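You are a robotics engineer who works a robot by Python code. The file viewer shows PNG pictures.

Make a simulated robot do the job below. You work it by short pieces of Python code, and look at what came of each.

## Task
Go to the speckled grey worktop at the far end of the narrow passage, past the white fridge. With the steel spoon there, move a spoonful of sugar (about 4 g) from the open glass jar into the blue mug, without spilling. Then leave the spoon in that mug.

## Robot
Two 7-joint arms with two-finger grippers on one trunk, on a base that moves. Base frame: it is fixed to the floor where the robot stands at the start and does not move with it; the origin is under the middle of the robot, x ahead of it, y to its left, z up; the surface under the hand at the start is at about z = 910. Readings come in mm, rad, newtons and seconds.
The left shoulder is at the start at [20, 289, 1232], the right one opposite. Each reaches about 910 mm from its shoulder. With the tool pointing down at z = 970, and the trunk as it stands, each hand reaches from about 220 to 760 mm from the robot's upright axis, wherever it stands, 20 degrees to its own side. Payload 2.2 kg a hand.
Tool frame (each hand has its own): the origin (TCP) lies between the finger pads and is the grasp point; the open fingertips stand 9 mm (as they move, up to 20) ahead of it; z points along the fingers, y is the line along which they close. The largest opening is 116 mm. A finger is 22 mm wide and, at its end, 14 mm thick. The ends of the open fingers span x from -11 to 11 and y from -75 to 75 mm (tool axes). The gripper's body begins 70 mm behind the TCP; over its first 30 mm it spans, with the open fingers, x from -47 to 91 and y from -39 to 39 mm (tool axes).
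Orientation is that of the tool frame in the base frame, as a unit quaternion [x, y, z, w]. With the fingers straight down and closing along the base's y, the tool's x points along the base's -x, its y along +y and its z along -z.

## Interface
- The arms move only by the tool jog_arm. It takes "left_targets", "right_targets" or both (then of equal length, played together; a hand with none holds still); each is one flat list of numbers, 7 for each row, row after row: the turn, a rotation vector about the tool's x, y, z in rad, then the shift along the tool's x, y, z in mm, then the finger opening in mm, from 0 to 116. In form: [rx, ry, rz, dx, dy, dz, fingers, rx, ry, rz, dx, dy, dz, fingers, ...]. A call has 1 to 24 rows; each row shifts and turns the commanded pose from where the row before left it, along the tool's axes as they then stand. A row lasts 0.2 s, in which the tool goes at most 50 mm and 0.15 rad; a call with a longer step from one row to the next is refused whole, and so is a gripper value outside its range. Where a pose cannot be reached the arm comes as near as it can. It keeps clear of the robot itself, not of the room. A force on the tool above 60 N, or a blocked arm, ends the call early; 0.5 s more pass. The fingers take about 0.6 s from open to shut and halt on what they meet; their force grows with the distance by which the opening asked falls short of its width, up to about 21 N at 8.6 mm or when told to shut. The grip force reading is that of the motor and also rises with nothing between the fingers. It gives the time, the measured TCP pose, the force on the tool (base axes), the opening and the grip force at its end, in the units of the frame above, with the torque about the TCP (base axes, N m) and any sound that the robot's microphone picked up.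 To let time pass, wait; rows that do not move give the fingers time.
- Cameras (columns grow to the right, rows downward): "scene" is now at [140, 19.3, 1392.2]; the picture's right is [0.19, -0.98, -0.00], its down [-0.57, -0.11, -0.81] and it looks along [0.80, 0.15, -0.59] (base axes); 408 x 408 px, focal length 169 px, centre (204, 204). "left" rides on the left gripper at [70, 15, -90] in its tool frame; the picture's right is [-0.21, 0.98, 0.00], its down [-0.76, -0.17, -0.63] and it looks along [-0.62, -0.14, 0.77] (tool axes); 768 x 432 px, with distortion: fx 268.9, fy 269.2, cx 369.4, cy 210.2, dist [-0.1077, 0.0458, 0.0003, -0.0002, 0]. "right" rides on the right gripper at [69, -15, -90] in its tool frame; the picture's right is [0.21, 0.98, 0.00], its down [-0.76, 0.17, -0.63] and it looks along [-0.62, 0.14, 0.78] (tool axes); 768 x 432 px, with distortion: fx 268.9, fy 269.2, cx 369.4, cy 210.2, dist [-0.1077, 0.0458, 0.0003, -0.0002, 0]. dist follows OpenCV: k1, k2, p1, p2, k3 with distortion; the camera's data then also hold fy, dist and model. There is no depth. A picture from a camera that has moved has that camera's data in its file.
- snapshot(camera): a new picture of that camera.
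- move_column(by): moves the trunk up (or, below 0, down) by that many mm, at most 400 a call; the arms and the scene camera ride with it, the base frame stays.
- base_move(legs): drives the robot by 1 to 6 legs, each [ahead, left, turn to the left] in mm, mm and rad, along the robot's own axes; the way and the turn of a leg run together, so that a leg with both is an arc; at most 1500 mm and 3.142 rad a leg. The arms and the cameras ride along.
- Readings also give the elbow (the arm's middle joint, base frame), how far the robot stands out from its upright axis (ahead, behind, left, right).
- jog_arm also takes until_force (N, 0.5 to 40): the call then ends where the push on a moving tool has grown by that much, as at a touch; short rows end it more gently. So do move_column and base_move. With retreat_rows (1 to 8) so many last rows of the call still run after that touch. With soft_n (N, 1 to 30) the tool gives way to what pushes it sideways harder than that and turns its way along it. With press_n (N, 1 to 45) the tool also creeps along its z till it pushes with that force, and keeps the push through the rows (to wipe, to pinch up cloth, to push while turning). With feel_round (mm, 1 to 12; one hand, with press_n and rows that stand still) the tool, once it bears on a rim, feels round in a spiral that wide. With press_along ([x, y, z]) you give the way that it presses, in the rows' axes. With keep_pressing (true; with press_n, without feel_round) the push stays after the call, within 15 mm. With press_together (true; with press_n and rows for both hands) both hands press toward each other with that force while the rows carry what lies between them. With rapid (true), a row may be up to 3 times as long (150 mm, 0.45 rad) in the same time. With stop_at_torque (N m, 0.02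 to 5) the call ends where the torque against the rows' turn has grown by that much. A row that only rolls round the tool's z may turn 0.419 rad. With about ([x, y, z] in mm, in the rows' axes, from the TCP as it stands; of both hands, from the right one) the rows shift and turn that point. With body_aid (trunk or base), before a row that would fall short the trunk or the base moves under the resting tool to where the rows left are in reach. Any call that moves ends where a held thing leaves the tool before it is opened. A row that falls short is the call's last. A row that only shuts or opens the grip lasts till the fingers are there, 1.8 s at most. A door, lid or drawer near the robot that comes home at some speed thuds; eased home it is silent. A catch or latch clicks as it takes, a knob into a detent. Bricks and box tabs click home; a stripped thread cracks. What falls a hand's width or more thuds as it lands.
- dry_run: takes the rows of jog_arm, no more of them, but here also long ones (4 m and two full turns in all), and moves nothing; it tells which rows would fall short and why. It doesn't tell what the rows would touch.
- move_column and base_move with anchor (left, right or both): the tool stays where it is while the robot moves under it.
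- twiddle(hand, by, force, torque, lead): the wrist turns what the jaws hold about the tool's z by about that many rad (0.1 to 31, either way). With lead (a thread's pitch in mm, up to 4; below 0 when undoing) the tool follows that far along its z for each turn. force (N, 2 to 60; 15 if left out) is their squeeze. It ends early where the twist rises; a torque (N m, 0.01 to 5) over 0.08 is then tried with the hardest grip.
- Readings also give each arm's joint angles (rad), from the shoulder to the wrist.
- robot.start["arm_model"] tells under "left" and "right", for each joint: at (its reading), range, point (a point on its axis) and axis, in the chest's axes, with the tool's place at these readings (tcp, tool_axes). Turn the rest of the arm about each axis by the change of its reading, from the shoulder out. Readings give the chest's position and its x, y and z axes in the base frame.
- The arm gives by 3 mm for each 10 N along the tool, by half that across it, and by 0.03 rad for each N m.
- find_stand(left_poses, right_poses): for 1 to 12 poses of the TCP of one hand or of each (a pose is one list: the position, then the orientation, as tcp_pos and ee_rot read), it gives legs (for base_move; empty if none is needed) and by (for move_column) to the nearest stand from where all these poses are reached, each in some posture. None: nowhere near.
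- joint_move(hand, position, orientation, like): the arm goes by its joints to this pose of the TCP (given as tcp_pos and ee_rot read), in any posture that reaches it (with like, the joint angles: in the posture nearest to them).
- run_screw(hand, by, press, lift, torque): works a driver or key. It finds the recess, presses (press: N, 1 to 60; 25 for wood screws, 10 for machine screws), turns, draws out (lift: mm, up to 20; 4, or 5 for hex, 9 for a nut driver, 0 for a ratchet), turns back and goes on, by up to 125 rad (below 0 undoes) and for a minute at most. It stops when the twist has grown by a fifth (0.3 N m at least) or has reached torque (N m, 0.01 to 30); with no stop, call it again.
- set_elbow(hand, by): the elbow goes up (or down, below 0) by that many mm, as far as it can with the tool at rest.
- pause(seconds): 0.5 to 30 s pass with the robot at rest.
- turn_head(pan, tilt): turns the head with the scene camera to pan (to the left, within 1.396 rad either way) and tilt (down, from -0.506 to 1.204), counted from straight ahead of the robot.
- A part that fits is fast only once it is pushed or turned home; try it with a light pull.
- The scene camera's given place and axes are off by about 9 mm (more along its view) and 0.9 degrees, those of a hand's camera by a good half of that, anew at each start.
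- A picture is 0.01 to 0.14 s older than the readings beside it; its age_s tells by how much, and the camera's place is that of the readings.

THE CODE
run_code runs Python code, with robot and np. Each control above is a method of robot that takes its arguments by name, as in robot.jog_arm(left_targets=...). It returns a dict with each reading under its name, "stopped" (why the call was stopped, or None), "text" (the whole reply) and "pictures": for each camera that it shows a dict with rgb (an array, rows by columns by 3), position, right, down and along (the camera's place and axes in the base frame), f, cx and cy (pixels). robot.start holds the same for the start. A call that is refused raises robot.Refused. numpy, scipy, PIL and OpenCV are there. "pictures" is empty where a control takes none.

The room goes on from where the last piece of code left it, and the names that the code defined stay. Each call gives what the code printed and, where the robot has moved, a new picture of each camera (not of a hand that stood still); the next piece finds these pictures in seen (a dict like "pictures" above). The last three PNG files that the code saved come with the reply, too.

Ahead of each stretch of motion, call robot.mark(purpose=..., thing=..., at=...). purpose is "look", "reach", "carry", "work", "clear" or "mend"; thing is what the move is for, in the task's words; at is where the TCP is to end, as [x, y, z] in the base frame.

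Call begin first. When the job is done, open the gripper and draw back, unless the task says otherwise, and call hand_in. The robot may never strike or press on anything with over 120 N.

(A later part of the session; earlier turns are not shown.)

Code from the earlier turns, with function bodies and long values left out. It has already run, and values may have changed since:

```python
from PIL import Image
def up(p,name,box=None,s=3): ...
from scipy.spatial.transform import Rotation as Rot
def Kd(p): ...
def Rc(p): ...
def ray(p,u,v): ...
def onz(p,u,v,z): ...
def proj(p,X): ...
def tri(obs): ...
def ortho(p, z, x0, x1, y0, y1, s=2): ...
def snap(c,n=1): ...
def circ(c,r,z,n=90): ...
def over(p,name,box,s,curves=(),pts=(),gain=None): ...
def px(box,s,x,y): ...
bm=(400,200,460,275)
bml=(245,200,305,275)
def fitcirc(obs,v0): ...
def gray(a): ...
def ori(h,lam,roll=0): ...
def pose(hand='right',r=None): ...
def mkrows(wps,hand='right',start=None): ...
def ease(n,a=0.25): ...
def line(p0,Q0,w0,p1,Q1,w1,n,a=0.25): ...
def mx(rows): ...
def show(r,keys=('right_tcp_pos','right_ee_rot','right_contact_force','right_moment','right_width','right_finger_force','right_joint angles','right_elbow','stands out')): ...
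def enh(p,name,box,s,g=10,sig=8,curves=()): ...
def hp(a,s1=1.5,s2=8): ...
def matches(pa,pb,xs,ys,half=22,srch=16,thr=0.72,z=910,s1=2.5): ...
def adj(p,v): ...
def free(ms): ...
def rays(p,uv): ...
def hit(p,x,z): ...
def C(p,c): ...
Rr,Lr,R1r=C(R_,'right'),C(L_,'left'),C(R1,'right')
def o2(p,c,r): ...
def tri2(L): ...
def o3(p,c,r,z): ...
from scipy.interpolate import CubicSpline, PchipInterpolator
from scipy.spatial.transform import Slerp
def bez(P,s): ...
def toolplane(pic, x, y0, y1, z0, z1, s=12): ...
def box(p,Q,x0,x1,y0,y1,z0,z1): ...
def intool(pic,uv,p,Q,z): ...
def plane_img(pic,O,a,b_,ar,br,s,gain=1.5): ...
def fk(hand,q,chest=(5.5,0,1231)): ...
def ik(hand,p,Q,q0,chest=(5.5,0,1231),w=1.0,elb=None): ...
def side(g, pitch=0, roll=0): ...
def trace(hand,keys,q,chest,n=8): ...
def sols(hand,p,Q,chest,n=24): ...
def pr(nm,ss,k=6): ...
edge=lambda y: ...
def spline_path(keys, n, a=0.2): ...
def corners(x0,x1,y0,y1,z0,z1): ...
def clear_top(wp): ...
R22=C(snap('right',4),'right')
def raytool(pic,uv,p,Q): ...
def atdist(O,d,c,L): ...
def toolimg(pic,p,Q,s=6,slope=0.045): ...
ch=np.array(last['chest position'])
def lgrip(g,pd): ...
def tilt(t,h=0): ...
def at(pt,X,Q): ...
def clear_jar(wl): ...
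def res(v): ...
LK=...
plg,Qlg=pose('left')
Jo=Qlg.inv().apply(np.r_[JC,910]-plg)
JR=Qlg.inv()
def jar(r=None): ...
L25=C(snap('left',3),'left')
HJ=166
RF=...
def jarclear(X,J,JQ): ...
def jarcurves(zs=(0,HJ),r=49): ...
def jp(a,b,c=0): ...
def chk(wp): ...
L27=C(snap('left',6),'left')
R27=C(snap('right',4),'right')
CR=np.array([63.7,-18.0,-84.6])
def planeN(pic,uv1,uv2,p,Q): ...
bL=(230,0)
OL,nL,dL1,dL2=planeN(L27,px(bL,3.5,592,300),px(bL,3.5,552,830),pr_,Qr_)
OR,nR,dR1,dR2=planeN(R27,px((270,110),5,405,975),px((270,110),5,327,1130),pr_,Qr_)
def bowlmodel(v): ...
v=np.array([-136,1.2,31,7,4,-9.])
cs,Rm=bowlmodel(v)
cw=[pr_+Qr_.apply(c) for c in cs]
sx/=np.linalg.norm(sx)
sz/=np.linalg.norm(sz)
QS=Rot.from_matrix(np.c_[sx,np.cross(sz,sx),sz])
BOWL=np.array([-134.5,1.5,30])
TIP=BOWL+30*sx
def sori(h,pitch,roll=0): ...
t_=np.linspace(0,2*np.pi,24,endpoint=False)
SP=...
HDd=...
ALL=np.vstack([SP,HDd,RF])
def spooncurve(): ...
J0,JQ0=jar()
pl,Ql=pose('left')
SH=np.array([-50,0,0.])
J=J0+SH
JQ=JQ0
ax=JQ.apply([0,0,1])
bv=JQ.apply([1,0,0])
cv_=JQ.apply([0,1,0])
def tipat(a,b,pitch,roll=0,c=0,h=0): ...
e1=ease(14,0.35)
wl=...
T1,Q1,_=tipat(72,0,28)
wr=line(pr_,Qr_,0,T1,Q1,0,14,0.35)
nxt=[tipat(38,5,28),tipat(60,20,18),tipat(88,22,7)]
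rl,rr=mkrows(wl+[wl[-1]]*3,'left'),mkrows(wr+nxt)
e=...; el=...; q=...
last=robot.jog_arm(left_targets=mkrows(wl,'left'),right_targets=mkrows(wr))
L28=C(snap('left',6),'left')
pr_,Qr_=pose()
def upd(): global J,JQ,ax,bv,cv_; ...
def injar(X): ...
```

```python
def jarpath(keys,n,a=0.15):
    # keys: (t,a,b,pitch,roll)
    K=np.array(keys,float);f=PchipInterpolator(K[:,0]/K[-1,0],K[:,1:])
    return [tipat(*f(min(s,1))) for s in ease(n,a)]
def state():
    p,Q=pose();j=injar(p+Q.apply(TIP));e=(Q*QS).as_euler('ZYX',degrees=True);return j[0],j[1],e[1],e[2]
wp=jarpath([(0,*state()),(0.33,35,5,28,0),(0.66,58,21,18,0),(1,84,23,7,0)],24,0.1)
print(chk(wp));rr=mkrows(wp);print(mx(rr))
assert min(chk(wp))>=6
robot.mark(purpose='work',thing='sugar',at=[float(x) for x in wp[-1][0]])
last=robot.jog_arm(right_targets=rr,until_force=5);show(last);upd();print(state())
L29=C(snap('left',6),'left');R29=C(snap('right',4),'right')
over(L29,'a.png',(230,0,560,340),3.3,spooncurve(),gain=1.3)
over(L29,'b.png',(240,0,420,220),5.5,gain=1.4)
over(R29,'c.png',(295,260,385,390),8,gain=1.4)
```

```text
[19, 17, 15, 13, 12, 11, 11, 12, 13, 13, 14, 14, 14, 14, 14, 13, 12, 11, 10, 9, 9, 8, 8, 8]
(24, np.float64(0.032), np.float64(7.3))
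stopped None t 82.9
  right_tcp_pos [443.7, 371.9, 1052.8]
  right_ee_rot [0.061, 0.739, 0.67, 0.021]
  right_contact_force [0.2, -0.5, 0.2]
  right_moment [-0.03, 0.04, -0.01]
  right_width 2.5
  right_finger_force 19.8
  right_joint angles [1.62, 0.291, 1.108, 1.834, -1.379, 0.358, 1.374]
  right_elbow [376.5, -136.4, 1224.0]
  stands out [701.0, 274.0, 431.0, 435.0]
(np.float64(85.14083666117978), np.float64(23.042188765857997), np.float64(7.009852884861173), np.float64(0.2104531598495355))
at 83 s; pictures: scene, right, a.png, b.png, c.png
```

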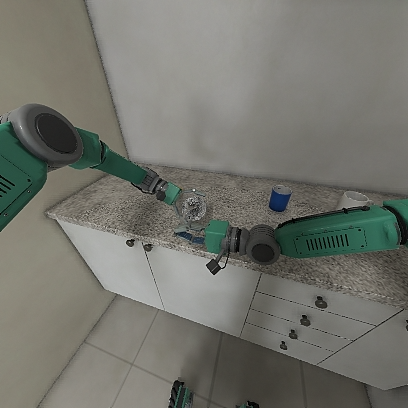

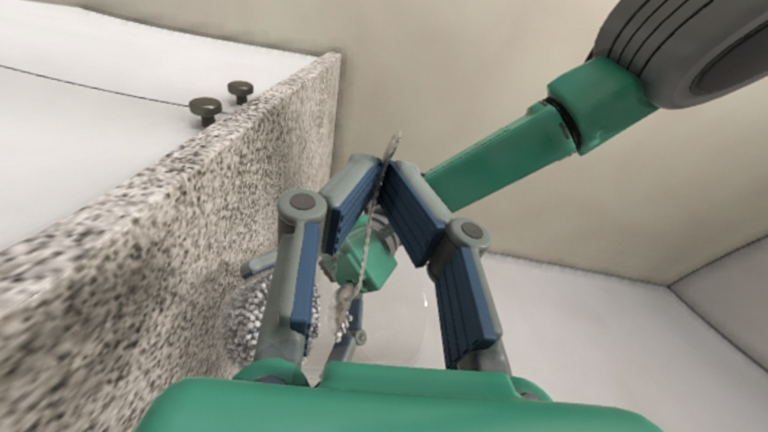

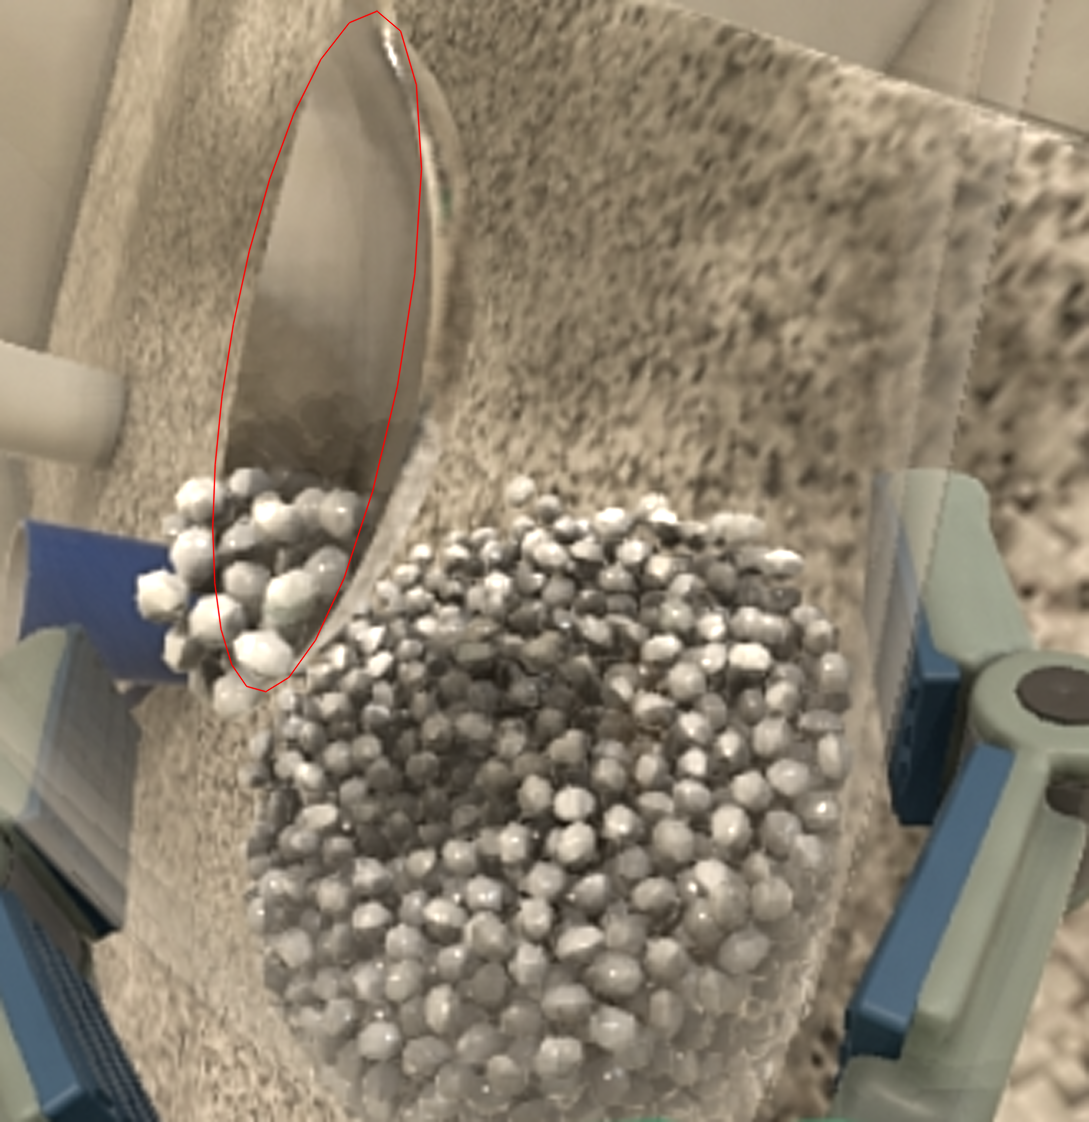

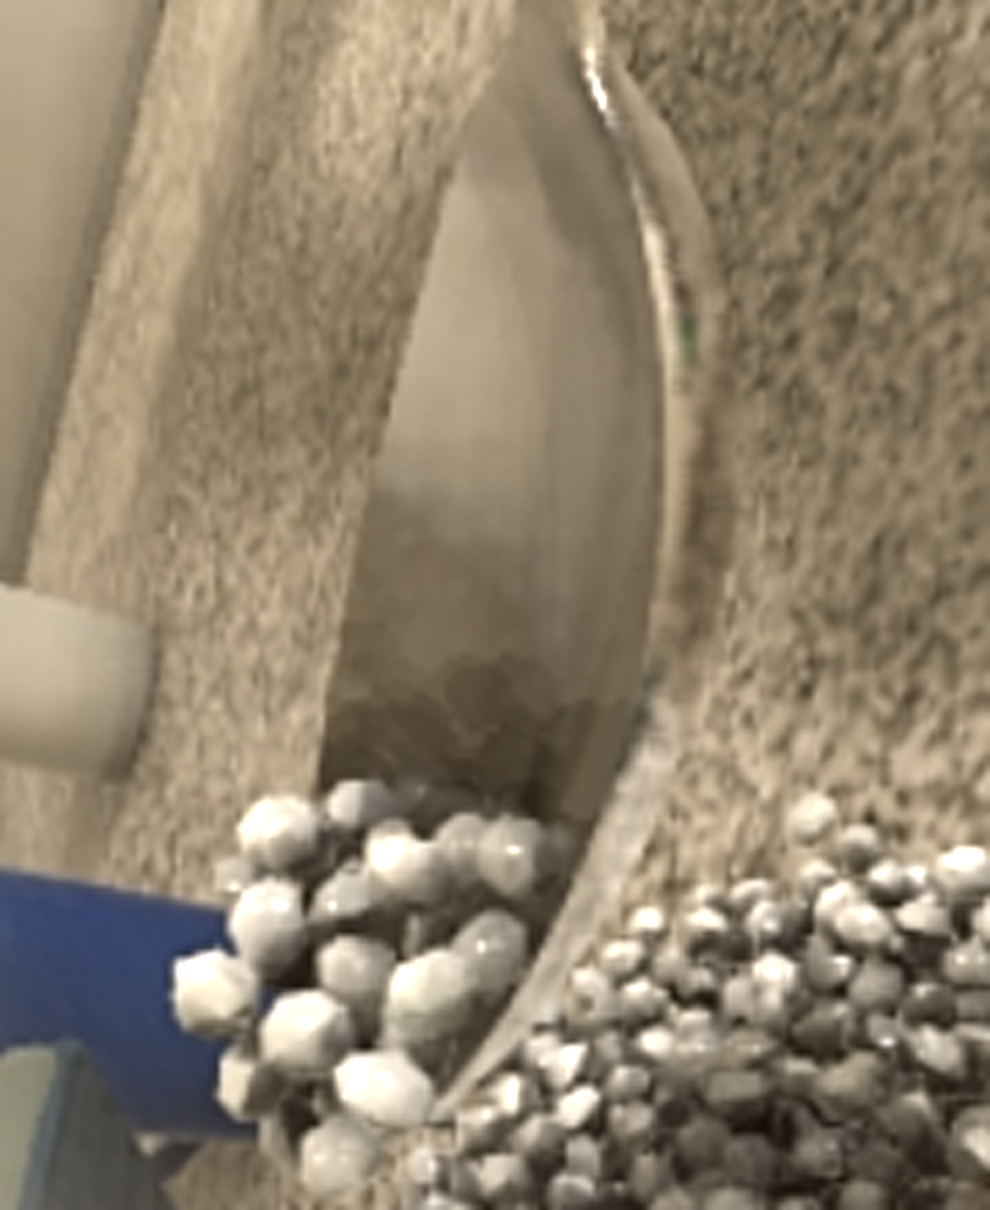

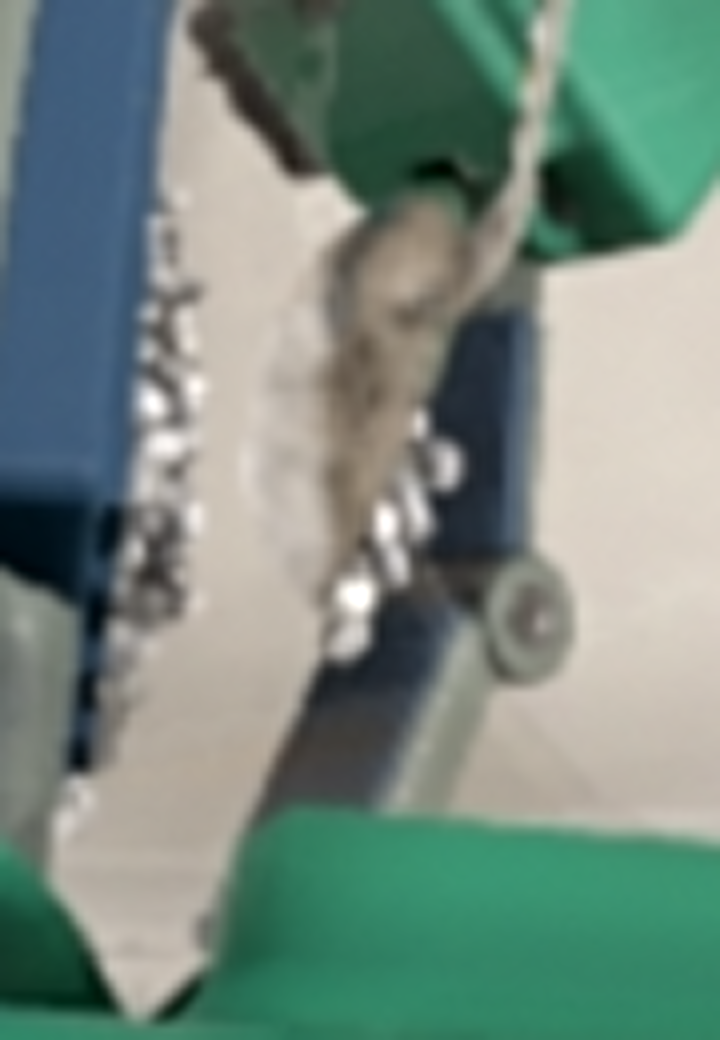

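```python
HEAP=BOWL+QS.apply(np.array([[33,0,3],[28,0,13],[18,0,15],[22,13,8],[22,-13,8]]))
ALL=np.vstack([SP,HDd,RF,HEAP])
for a_,b_ in [(95,26),(105,27),(115,27),(130,26),(145,24),(160,22),(175,15)]:
    print(a_,b_,jp(a_,b_).round(),[(pt,chk([tipat(a_,b_,pt)])[0]) for pt in (5,0,-5,-10,-15,-20,-25)])
print('low lip',jp(HJ,-45.5),'high lip',jp(HJ,45.5))
```

```text
95 26 [ 605.  385. 1049.] [(5, 10), (0, 5), (-5, 0), (-10, 0), (-15, 0), (-20, 0), (-25, 0)]
105 27 [ 598.  385. 1057.] [(5, 9), (0, 10), (-5, 5), (-10, 0), (-15, 0), (-20, 0), (-25, 0)]
115 27 [ 590.  384. 1063.] [(5, 9), (0, 10), (-5, 11), (-10, 6), (-15, 0), (-20, 0), (-25, 0)]
130 26 [ 578.  384. 1072.] [(5, 10), (0, 11), (-5, 12), (-10, 13), (-15, 11), (-20, 4), (-25, 0)]
145 24 [ 565.  384. 1080.] [(5, 12), (0, 13), (-5, 14), (-10, 15), (-15, 16), (-20, 16), (-25, 10)]
160 22 [ 552.  384. 1088.] [(5, 14), (0, 15), (-5, 16), (-10, 17), (-15, 19), (-20, 19), (-25, 18)]
175 15 [ 536.  384. 1092.] [(5, 28), (0, 28), (-5, 28), (-10, 28), (-15, 28), (-20, 27), (-25, 24)]
low lip [ 504.35  383.39 1040.14] high lip [ 562.77  384.11 1109.91]
at 83 s; pictures: none, as the robot has not moved
```

```python
wp=jarpath([(0,*state()),(1,113,26,-6,0)],9,0.4);print(chk(wp))
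assert min(chk(wp))>=6
robot.mark(purpose='carry',thing='spoonful of sugar',at=[float(x) for x in wp[-1][0]])
last=robot.jog_arm(right_targets=mkrows(wp));show(last);upd();print(state())
L30=C(snap('left',6),'left');R30=C(snap('right',4),'right')
over(L30,'b.png',(200,0,420,200),5.5,gain=1.4)
Image.fromarray(np.hstack([over(R29,None,(305,270,375,360),8,gain=1.4),over(R30,None,(305,270,375,360),8,gain=1.4)])).save('c.png')
```

```text
[9, 8, 8, 8, 8, 9, 9, 10, 10]
stopped None t 85.8
  right_tcp_pos [424.6, 369.0, 1034.3]
  right_ee_rot [-0.016, 0.734, 0.671, 0.104]
  right_contact_force [-0.3, 0.1, -0.4]
  right_moment [0.0, 0.05, 0.04]
  right_width 2.5
  right_finger_force 19.5
  right_joint angles [1.623, 0.267, 1.03, 1.88, -1.262, 0.476, 1.016]
  right_elbow [377.5, -127.2, 1222.8]
  stands out [701.0, 274.0, 431.0, 428.0]
(np.float64(113.40996718906764), np.float64(24.53938447855804), np.float64(-5.983257479037488), np.float64(-0.04416406636970264))
at 86 s; pictures: scene, right, b.png, c.png
```

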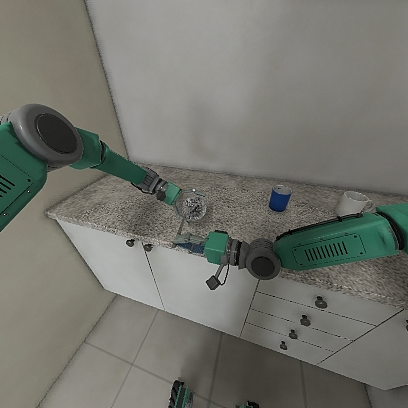

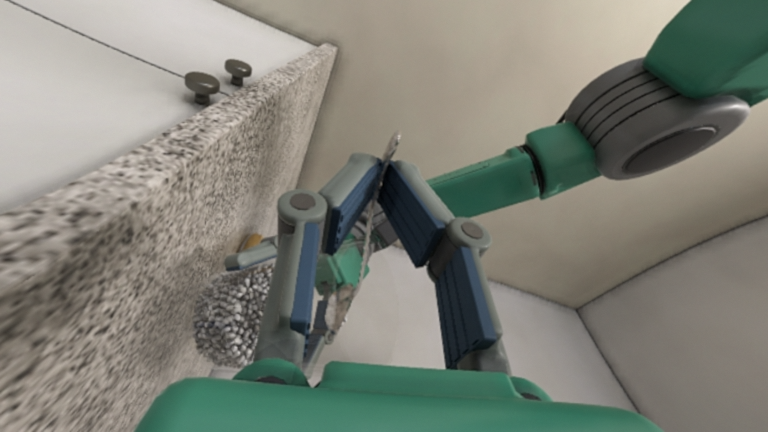

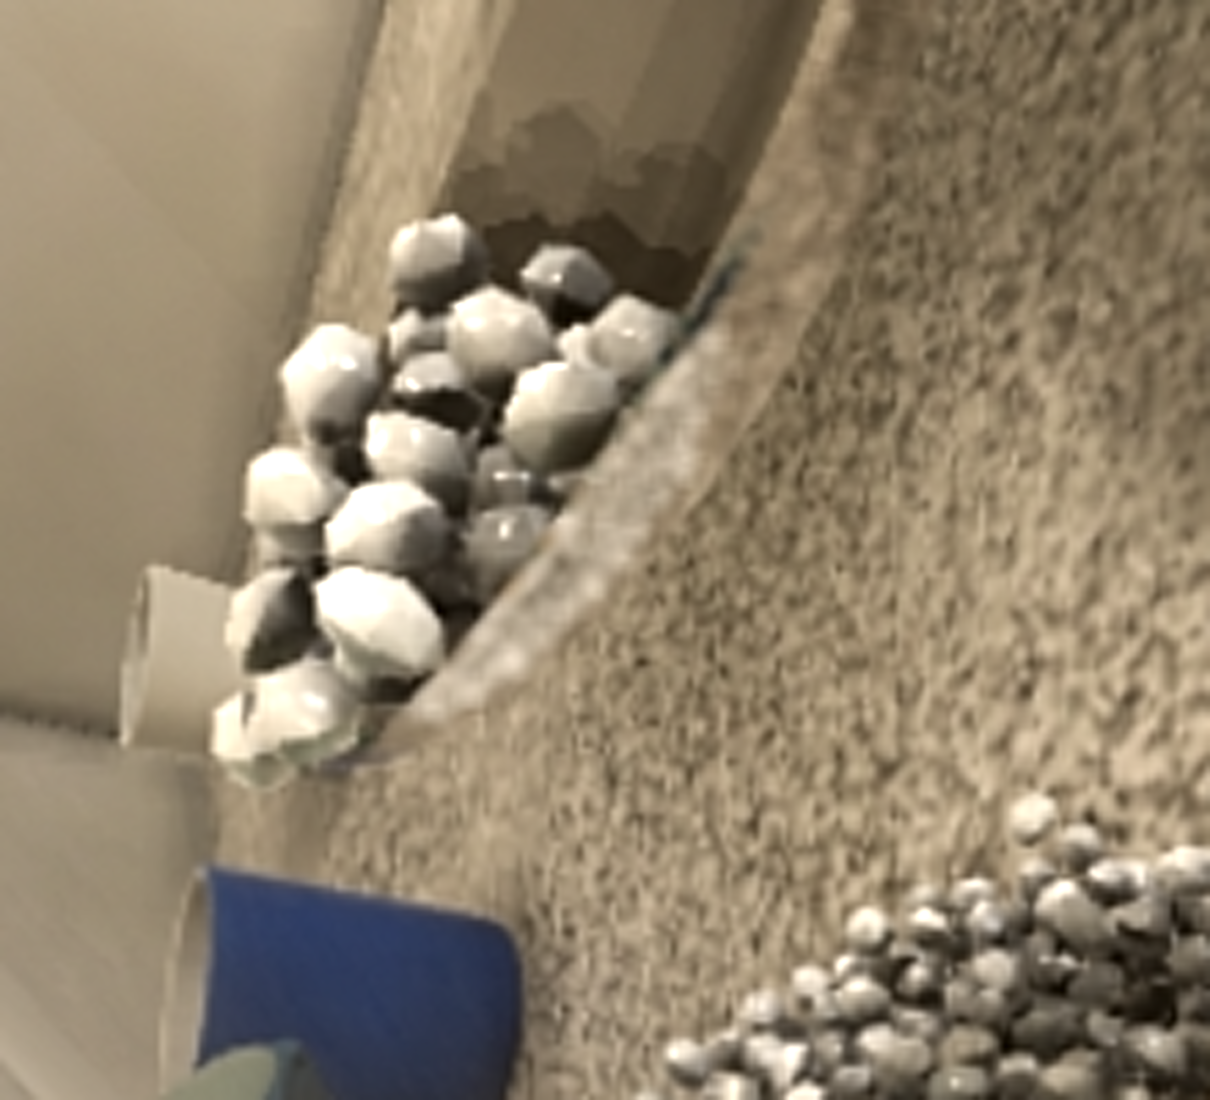

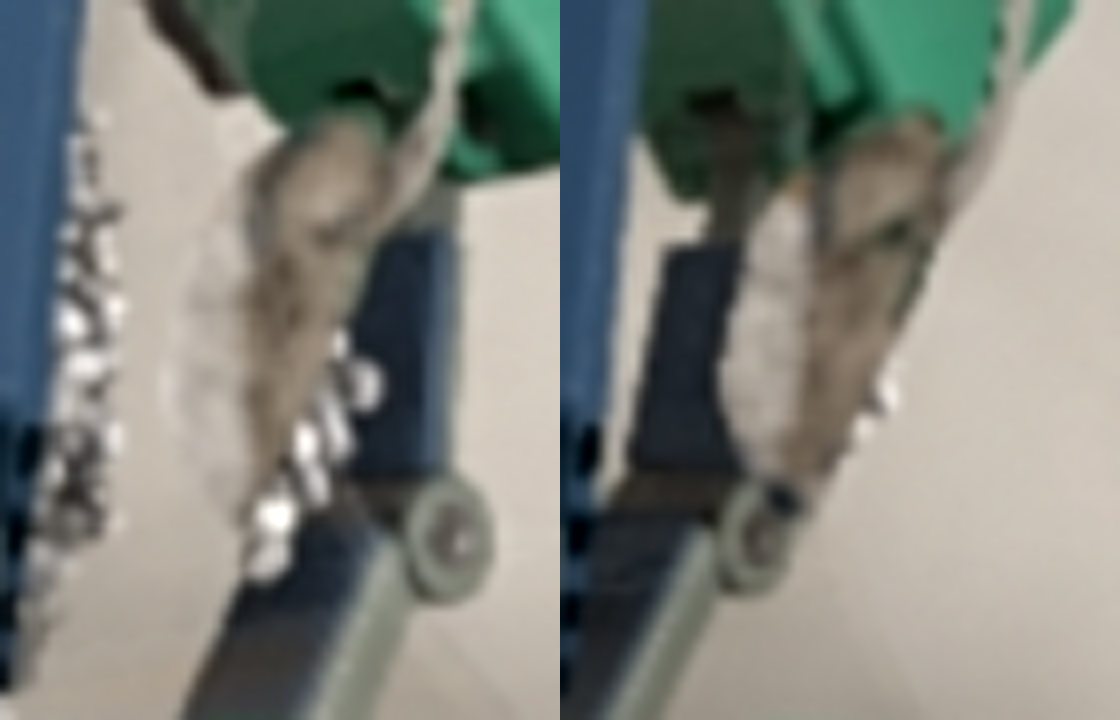

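```python
Rp=[(160,640),(185,570),(225,528),(330,478),(430,465),(510,485),(575,540),(598,610),(540,695),(460,738),(350,757),(230,738),(178,695)]
Lp=[(130,462),(240,468),(320,498),(395,552),(452,645),(430,700),(385,745),(260,762),(130,730)]
mv,sd=fitcirc([(Rr,bm,12,Rp),(Lr,bml,12,Lp)],[808,42,1000,38]);print(mv,sd)
cs=[circ(mv[:2],mv[3],mv[2]),circ(mv[:2],34,908.6)]
Image.fromarray(np.hstack([over(L25,None,(255,0,365,100),4,cs),over(R22,None,(315,80,405,180),4,cs),over(L30,None,(215,135,315,235),4,cs)])).save('a.png')
print(np.array(last['left_contact_force']))
Image.fromarray(np.hstack([over(L25,None,(60,0,620,380),1.1,gain=2),over(L30,None,(60,0,620,380),1.1,gain=2)])).save('b.png')
```

```text
[ 807.54   38.38 1003.77   37.81] 0.510243599677517
[ 1.   0.3 -6.9]
at 86 s; pictures: a.png, b.png
```

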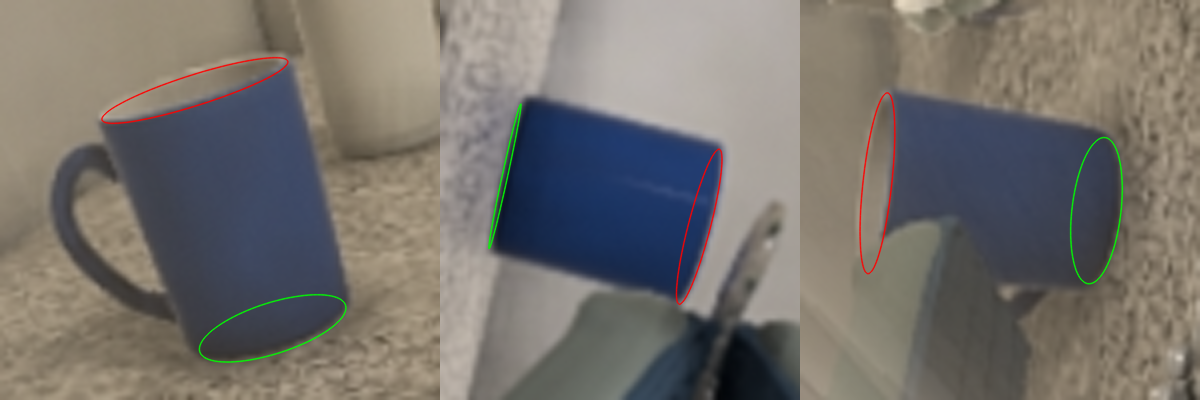

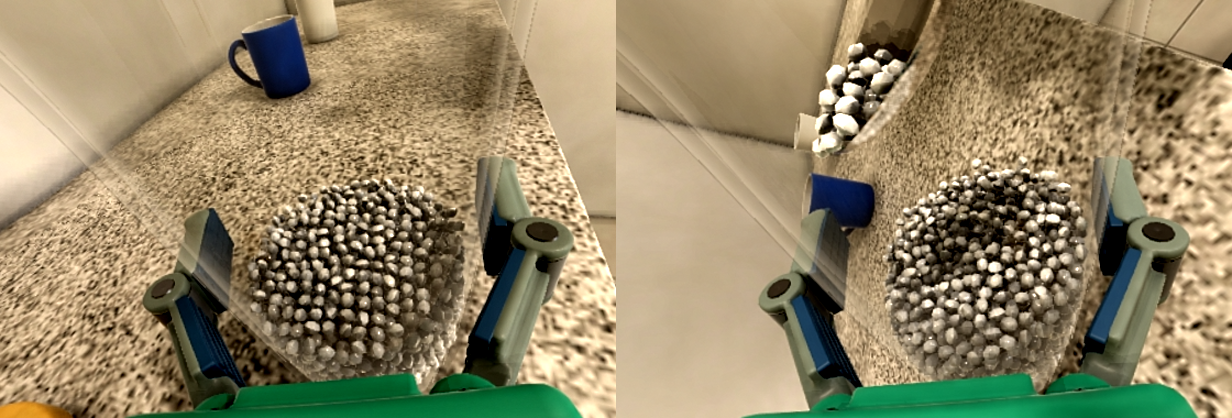

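```python
MC=mv[:2].copy()
def wstate():
    p,Q=pose();e=(Q*QS).as_euler('ZYX',degrees=True);return (*(p+Q.apply(TIP)),*e)
def wpose(x,y,z,h,pt,ro=0,w=0):
    Q=sori(h,pt,ro);return at(TIP,[x,y,z],Q),Q,w
def wpath(keys,n,a=0.2):
    K=np.array(keys,float);f=PchipInterpolator(K[:,0]/K[-1,0],K[:,1:]);return [wpose(*f(min(s,1))) for s in ease(n,a)]
wp=wpath([(0,*wstate()),(0.3,556,384,1084,0,-16,0),(0.52,520,378,1092,0,-15,0),(0.74,503,335,1092,-4,-12,0),(1,525,265,1088,-12,-9,0)],22,0.2)
print(chk(wp));rr=mkrows(wp);tx=robot.dry_run(right_targets=rr)['text'];print(mx(rr),tx)
assert min(chk(wp))>=7 and tx.startswith('every')
robot.mark(purpose='carry',thing='spoonful of sugar',at=[float(x) for x in wp[-1][0]])
last=robot.jog_arm(right_targets=rr);show(last);print(np.array(wstate()))
R31=C(snap('right',4),'right');S31=snap('scene',6);L31=C(snap('left',4),'left')
Image.fromarray(np.hstack([over(R30,None,(305,270,375,360),8,gain=1.4),over(R31,None,(305,270,375,360),8,gain=1.4)])).save('c.png')
over(S31,'a.png',(165,175,265,275),10,gain=1.3)
```

```text
[10, 11, 12, 13, 14, 16, 18, 22, 26, 29, 32, 33, 33, 32, 32, 32, 34, 38, 43, 48, 51, 53]
(22, np.float64(0.038), np.float64(10.8)) every row is in reach
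stopped None t 90.7
  right_tcp_pos [362.6, 284.5, 1054.3]
  right_ee_rot [0.042, 0.73, 0.654, 0.191]
  right_contact_force [-0.9, 0.3, 0.1]
  right_moment [-0.05, 0.06, -0.02]
  right_width 2.5
  right_finger_force 18.8
  right_joint angles [1.738, 0.412, 0.88, 2.314, -0.812, 0.829, 0.482]
  right_elbow [364.5, -179.8, 1258.3]
  stands out [701.0, 274.0, 430.0, 488.0]
[ 525.54  264.88 1088.45  -11.93   -8.93   -0.01]
at 91 s; pictures: scene, right, c.png, a.png
```

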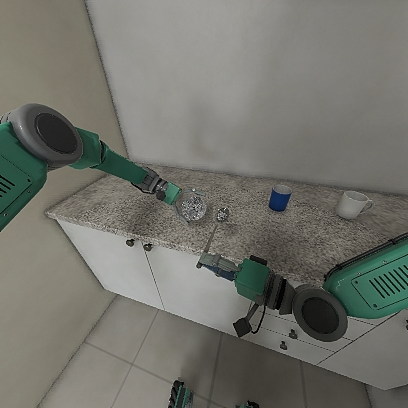

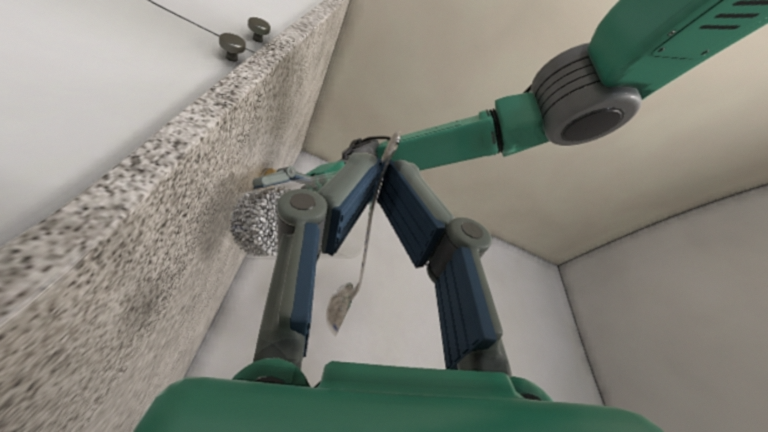

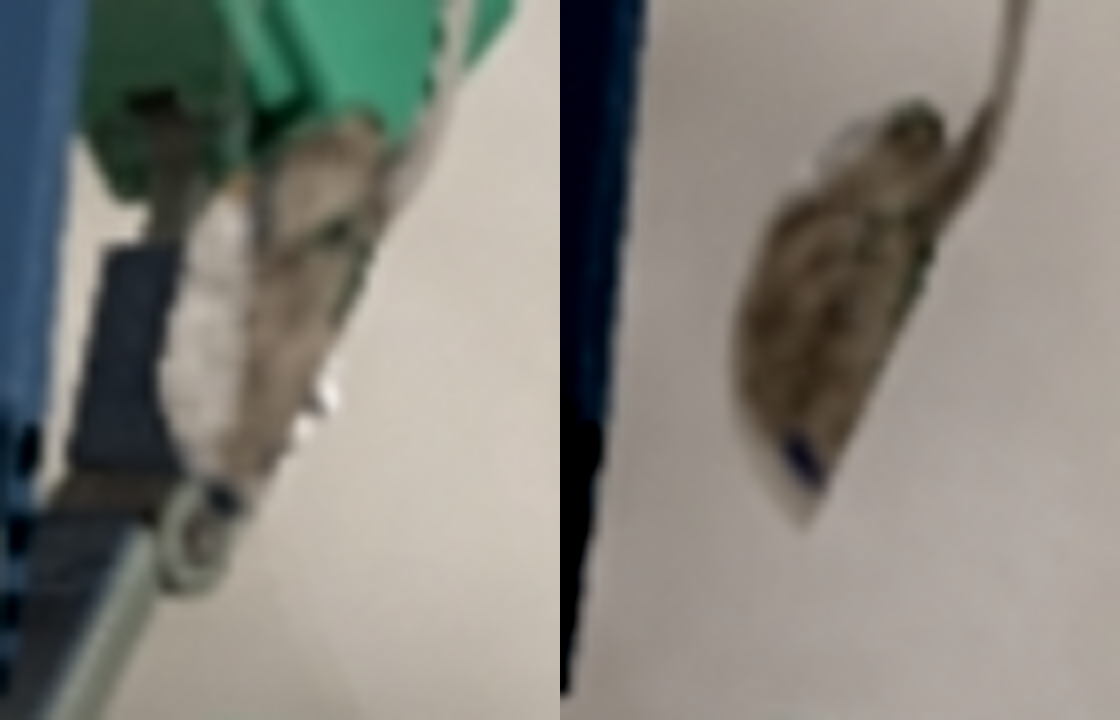

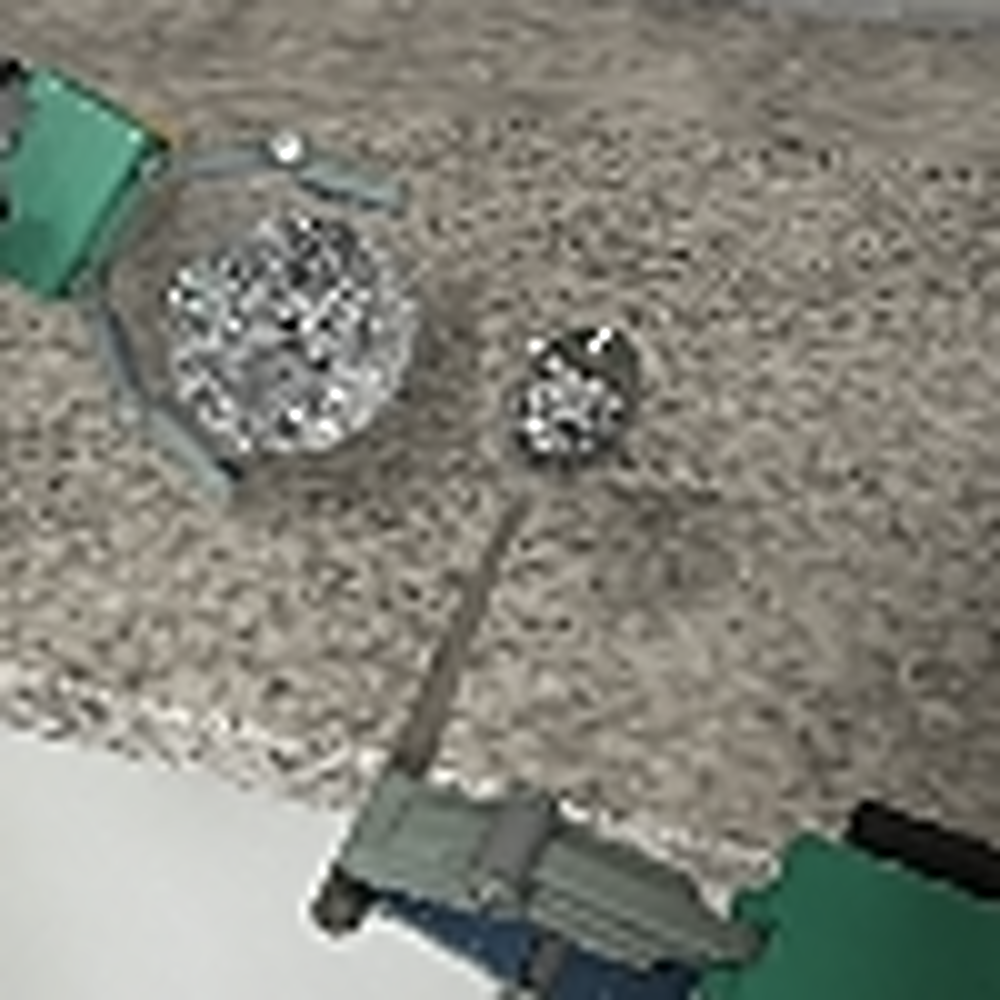

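```python
HM=-60;hd=np.array([np.cos(np.radians(HM)),np.sin(np.radians(HM))])
def mt(d,z,pt): return (*(MC+d*hd),z,HM,pt,0)
wr=wpath([(0,*wstate()),(0.5,680,175,1068,-38,-5,0),(1,*mt(16,1030,-2))],24,0.3)
pl,Ql=pose('left');sll=Slerp([0,1],Rot.concatenate([Ql,Qlg]));TLb=plg+[0,0,5]
wl=[(pl+(TLb-pl)*np.array([s,s,s**4]),sll(min(1,1.08*s)),80) for s in ease(24,0.3)]
print([round((a+B.apply(Jo)+(B*JR).apply(circ((0,0),49,0)))[:,2].min()-910) for a,B,_ in wl])
def mugclear(a,B,pts=None):
    X=a+B.apply(ALL if pts is None else pts);rr=np.hypot(*(X[:,:2]-MC).T);rw=np.interp(X[:,2],[910,1005],[33.5,37.5])
    return np.hypot(np.maximum(np.abs(rr-rw)-2,0),np.maximum(X[:,2]-1005.5,0)).min()
print([round(mugclear(a,B)) for a,B,_ in wr])
pour=wpath([(0,*mt(16,1030,-2)),(0.3,*mt(14,1006,25)),(0.55,*mt(11,982,48)),(1,*mt(6,940,76))],24,0.15)
print([round(mugclear(a,B)) for a,B,_ in pour],[round((a+B.apply(RF))[:,2].min()) for a,B,_ in pour])
rl,rr=mkrows(wl,'left'),mkrows(wr);tx=robot.dry_run(left_targets=rl,right_targets=rr)['text'];print(mx(rl),mx(rr),tx)
tx2=robot.dry_run(right_targets=mkrows(wr[1::2]+pour[1::2]))['text'];print(tx2)
assert tx.startswith('every') and tx2.startswith('every')
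robot.mark(purpose='carry',thing='spoonful of sugar',at=[float(x) for x in wr[-1][0]])
last=robot.jog_arm(left_targets=rl,right_targets=rr);show(last);show(last,LK);print(np.array(wstate()))
R32=C(snap('right',4),'right');S32=snap('scene',6);L32=C(snap('left',6),'left')
cs=[circ(MC,37.8,1004)]+spooncurve()
over(L32,'a.png',(250,0,480,110),5,cs,gain=1.3)
over(S32,'b.png',(230,150,330,240),10,gain=1.3)
over(R32,'c.png',(230,240,400,400),6,cs,gain=1.3)
```

```text
[21, 20, 20, 20, 19, 19, 18, 18, 18, 18, 18, 18, 18, 18, 18, 18, 17, 16, 14, 13, 10, 8, 6, 5]
[328, 323, 315, 304, 291, 274, 256, 236, 217, 198, 178, 159, 139, 119, 99, 79, 58, 39, 26, 19, 15, 14, 13, 13]
[13, 13, 13, 13, 12, 12, 11, 10, 10, 9, 9, 8, 8, 9, 9, 11, 12, 13, 14, 14, 14, 14, 13, 13] [974, 980, 988, 996, 1003, 1011, 1014, 1016, 1019, 1021, 1023, 1024, 1025, 1025, 1025, 1024, 1023, 1022, 1021, 1019, 1017, 1015, 1014, 1013]
(24, np.float64(0.063), np.float64(4.4)) (24, np.float64(0.052), np.float64(23.7)) every row is in reach
every row is in reach
stopped None t 96.0
  right_tcp_pos [719.7, 161.1, 1015.6]
  right_ee_rot [0.375, 0.636, 0.542, 0.402]
  right_contact_force [0.0, 0.1, -0.5]
  right_moment [-0.01, 0.04, -0.07]
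  right_width 2.5
  right_finger_force 19.4
  right_joint angles [1.623, 0.353, 0.965, 1.515, -0.386, 0.834, 0.625]
  right_elbow [371.4, -160.8, 1220.4]
  stands out [744.0, 274.0, 483.0, 471.0]
stopped None t 96.0
  left_tcp_pos [643.7, 421.0, 982.4]
  left_ee_rot [0.575, -0.485, 0.504, 0.424]
  left_contact_force [0.3, 0.7, -7.5]
  left_moment [0.0, 0.01, 0.02]
  left_width 100.7
  left_finger_force 20.8
  left_joint angles [1.752, 0.365, 0.295, 1.124, 1.161, -1.269, 0.696]
[ 815.52   24.26 1029.5   -59.98   -1.92   -0.21]
at 96 s; pictures: scene, right, left, a.png, b.png, c.png
```

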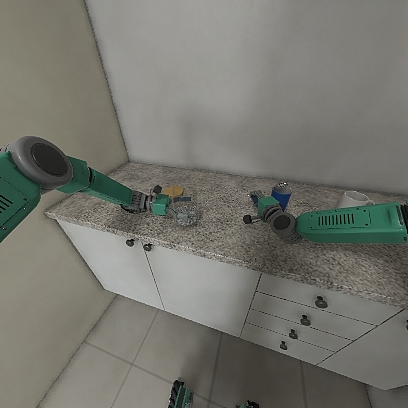

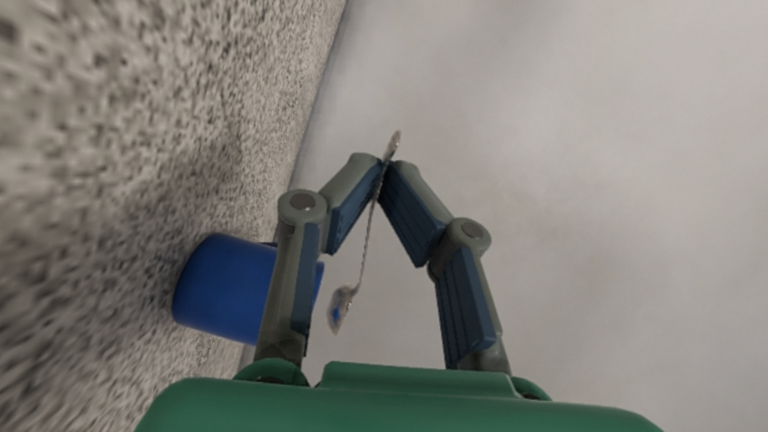

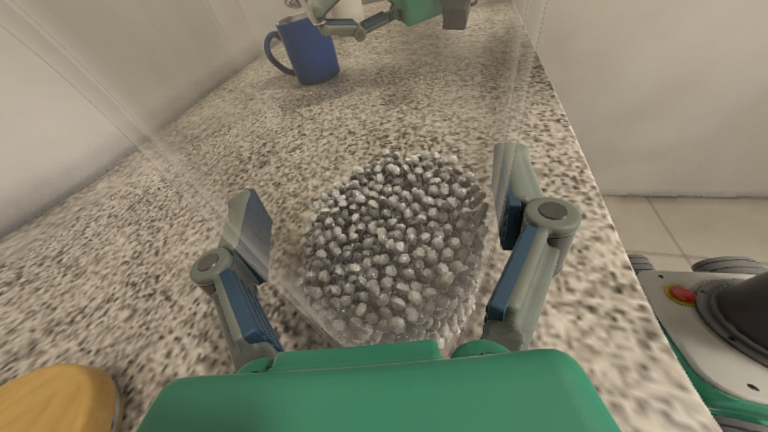

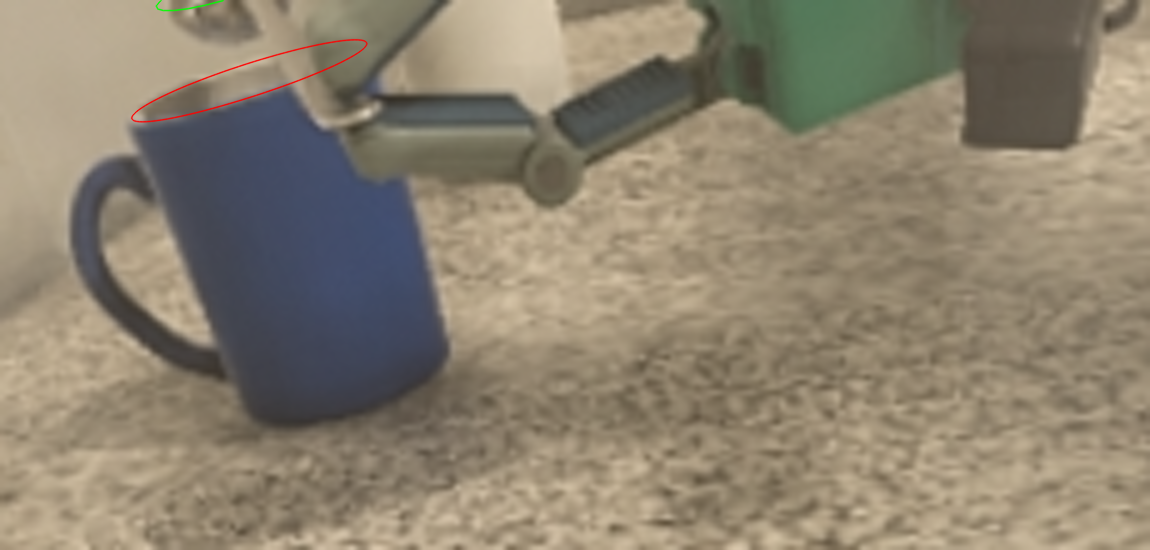

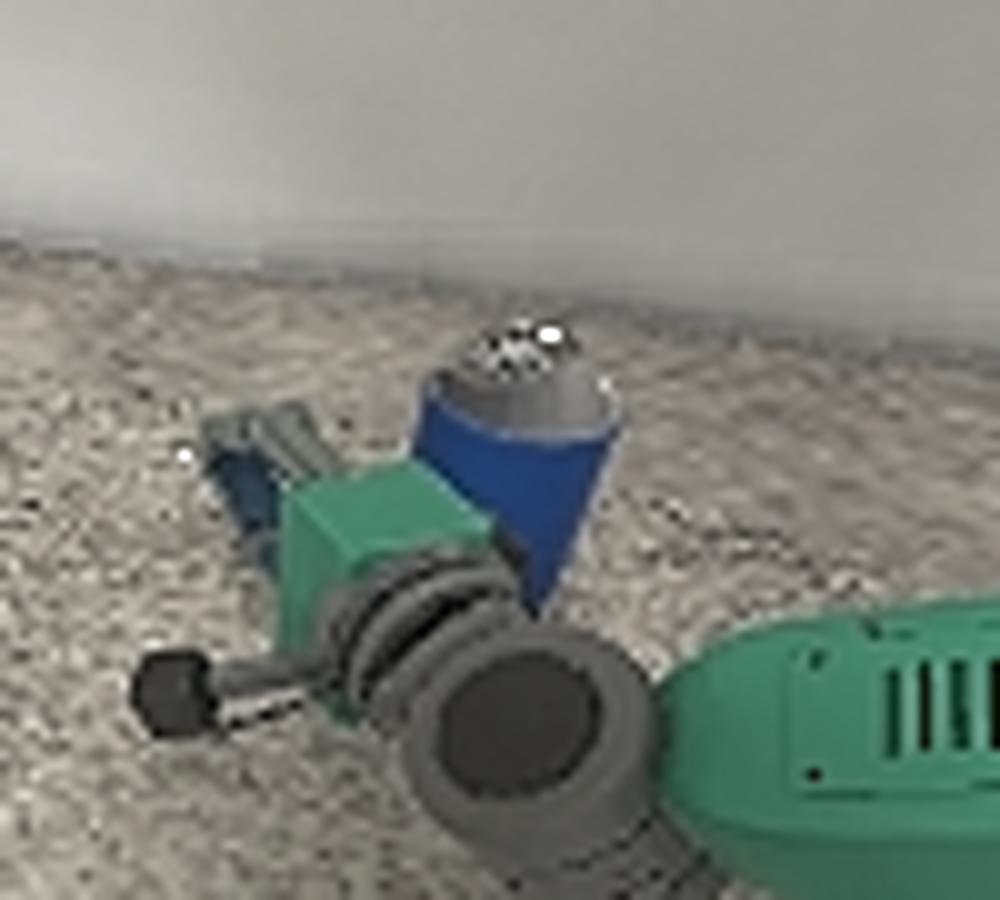

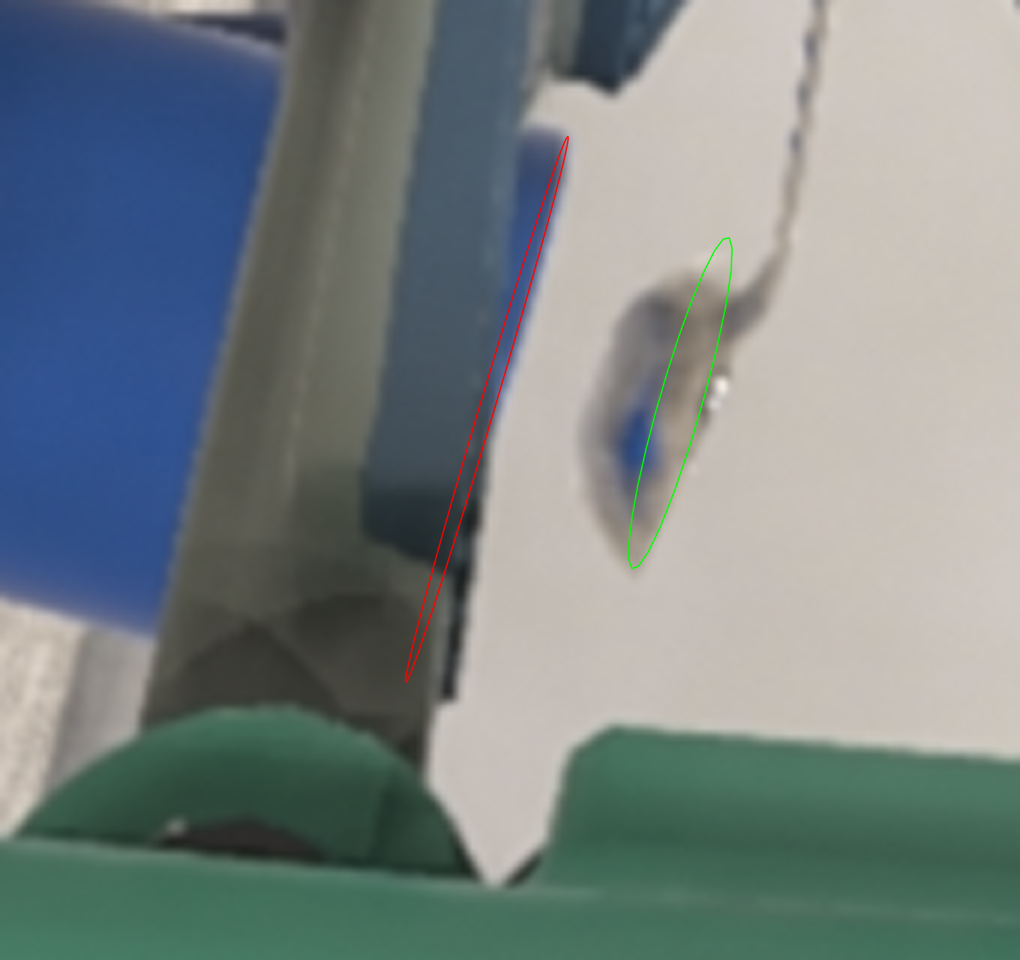

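```python
pour=wpath([(0,*wstate()),(0.3,*mt(15,1006,25)),(0.55,*mt(12,982,48)),(1,*mt(7,938,76))],24,0.15)
print([round(mugclear(a,B)) for a,B,_ in pour]);rr=mkrows(pour);print(mx(rr))
robot.mark(purpose='work',thing='sugar into the blue mug',at=[float(x) for x in pour[-1][0]])
last=robot.jog_arm(right_targets=rr);show(last);print(np.array(wstate()))
R33=C(snap('right',6),'right');S33=snap('scene',4);L33=C(snap('left',4),'left')
over(L33,'a.png',(230,0,460,110),5,[circ(MC,37.8,1004)],gain=1.3)
over(R33,'c.png',(250,220,430,390),6,gain=1.3)
```

```text
[13, 13, 13, 13, 12, 12, 11, 11, 10, 10, 9, 9, 9, 9, 10, 11, 13, 14, 14, 14, 14, 14, 13, 13]
(24, np.float64(0.08), np.float64(9.4))
stopped None t 101.7
  right_tcp_pos [773.3, 68.5, 1098.7]
  right_ee_rot [0.679, 0.325, 0.652, -0.09]
  right_contact_force [-0.1, 0.0, -0.4]
  right_moment [-0.02, 0.03, -0.01]
  right_width 2.5
  right_finger_force 19.2
  right_joint angles [1.445, 0.632, 1.527, 1.37, -0.115, 0.162, 1.318]
  right_elbow [330.4, -248.5, 1178.5]
  stands out [798.0, 274.0, 482.0, 550.0]
[811.04  33.87 939.09 -58.76  75.84   1.2 ]
at 102 s; pictures: scene, right, a.png, c.png
```

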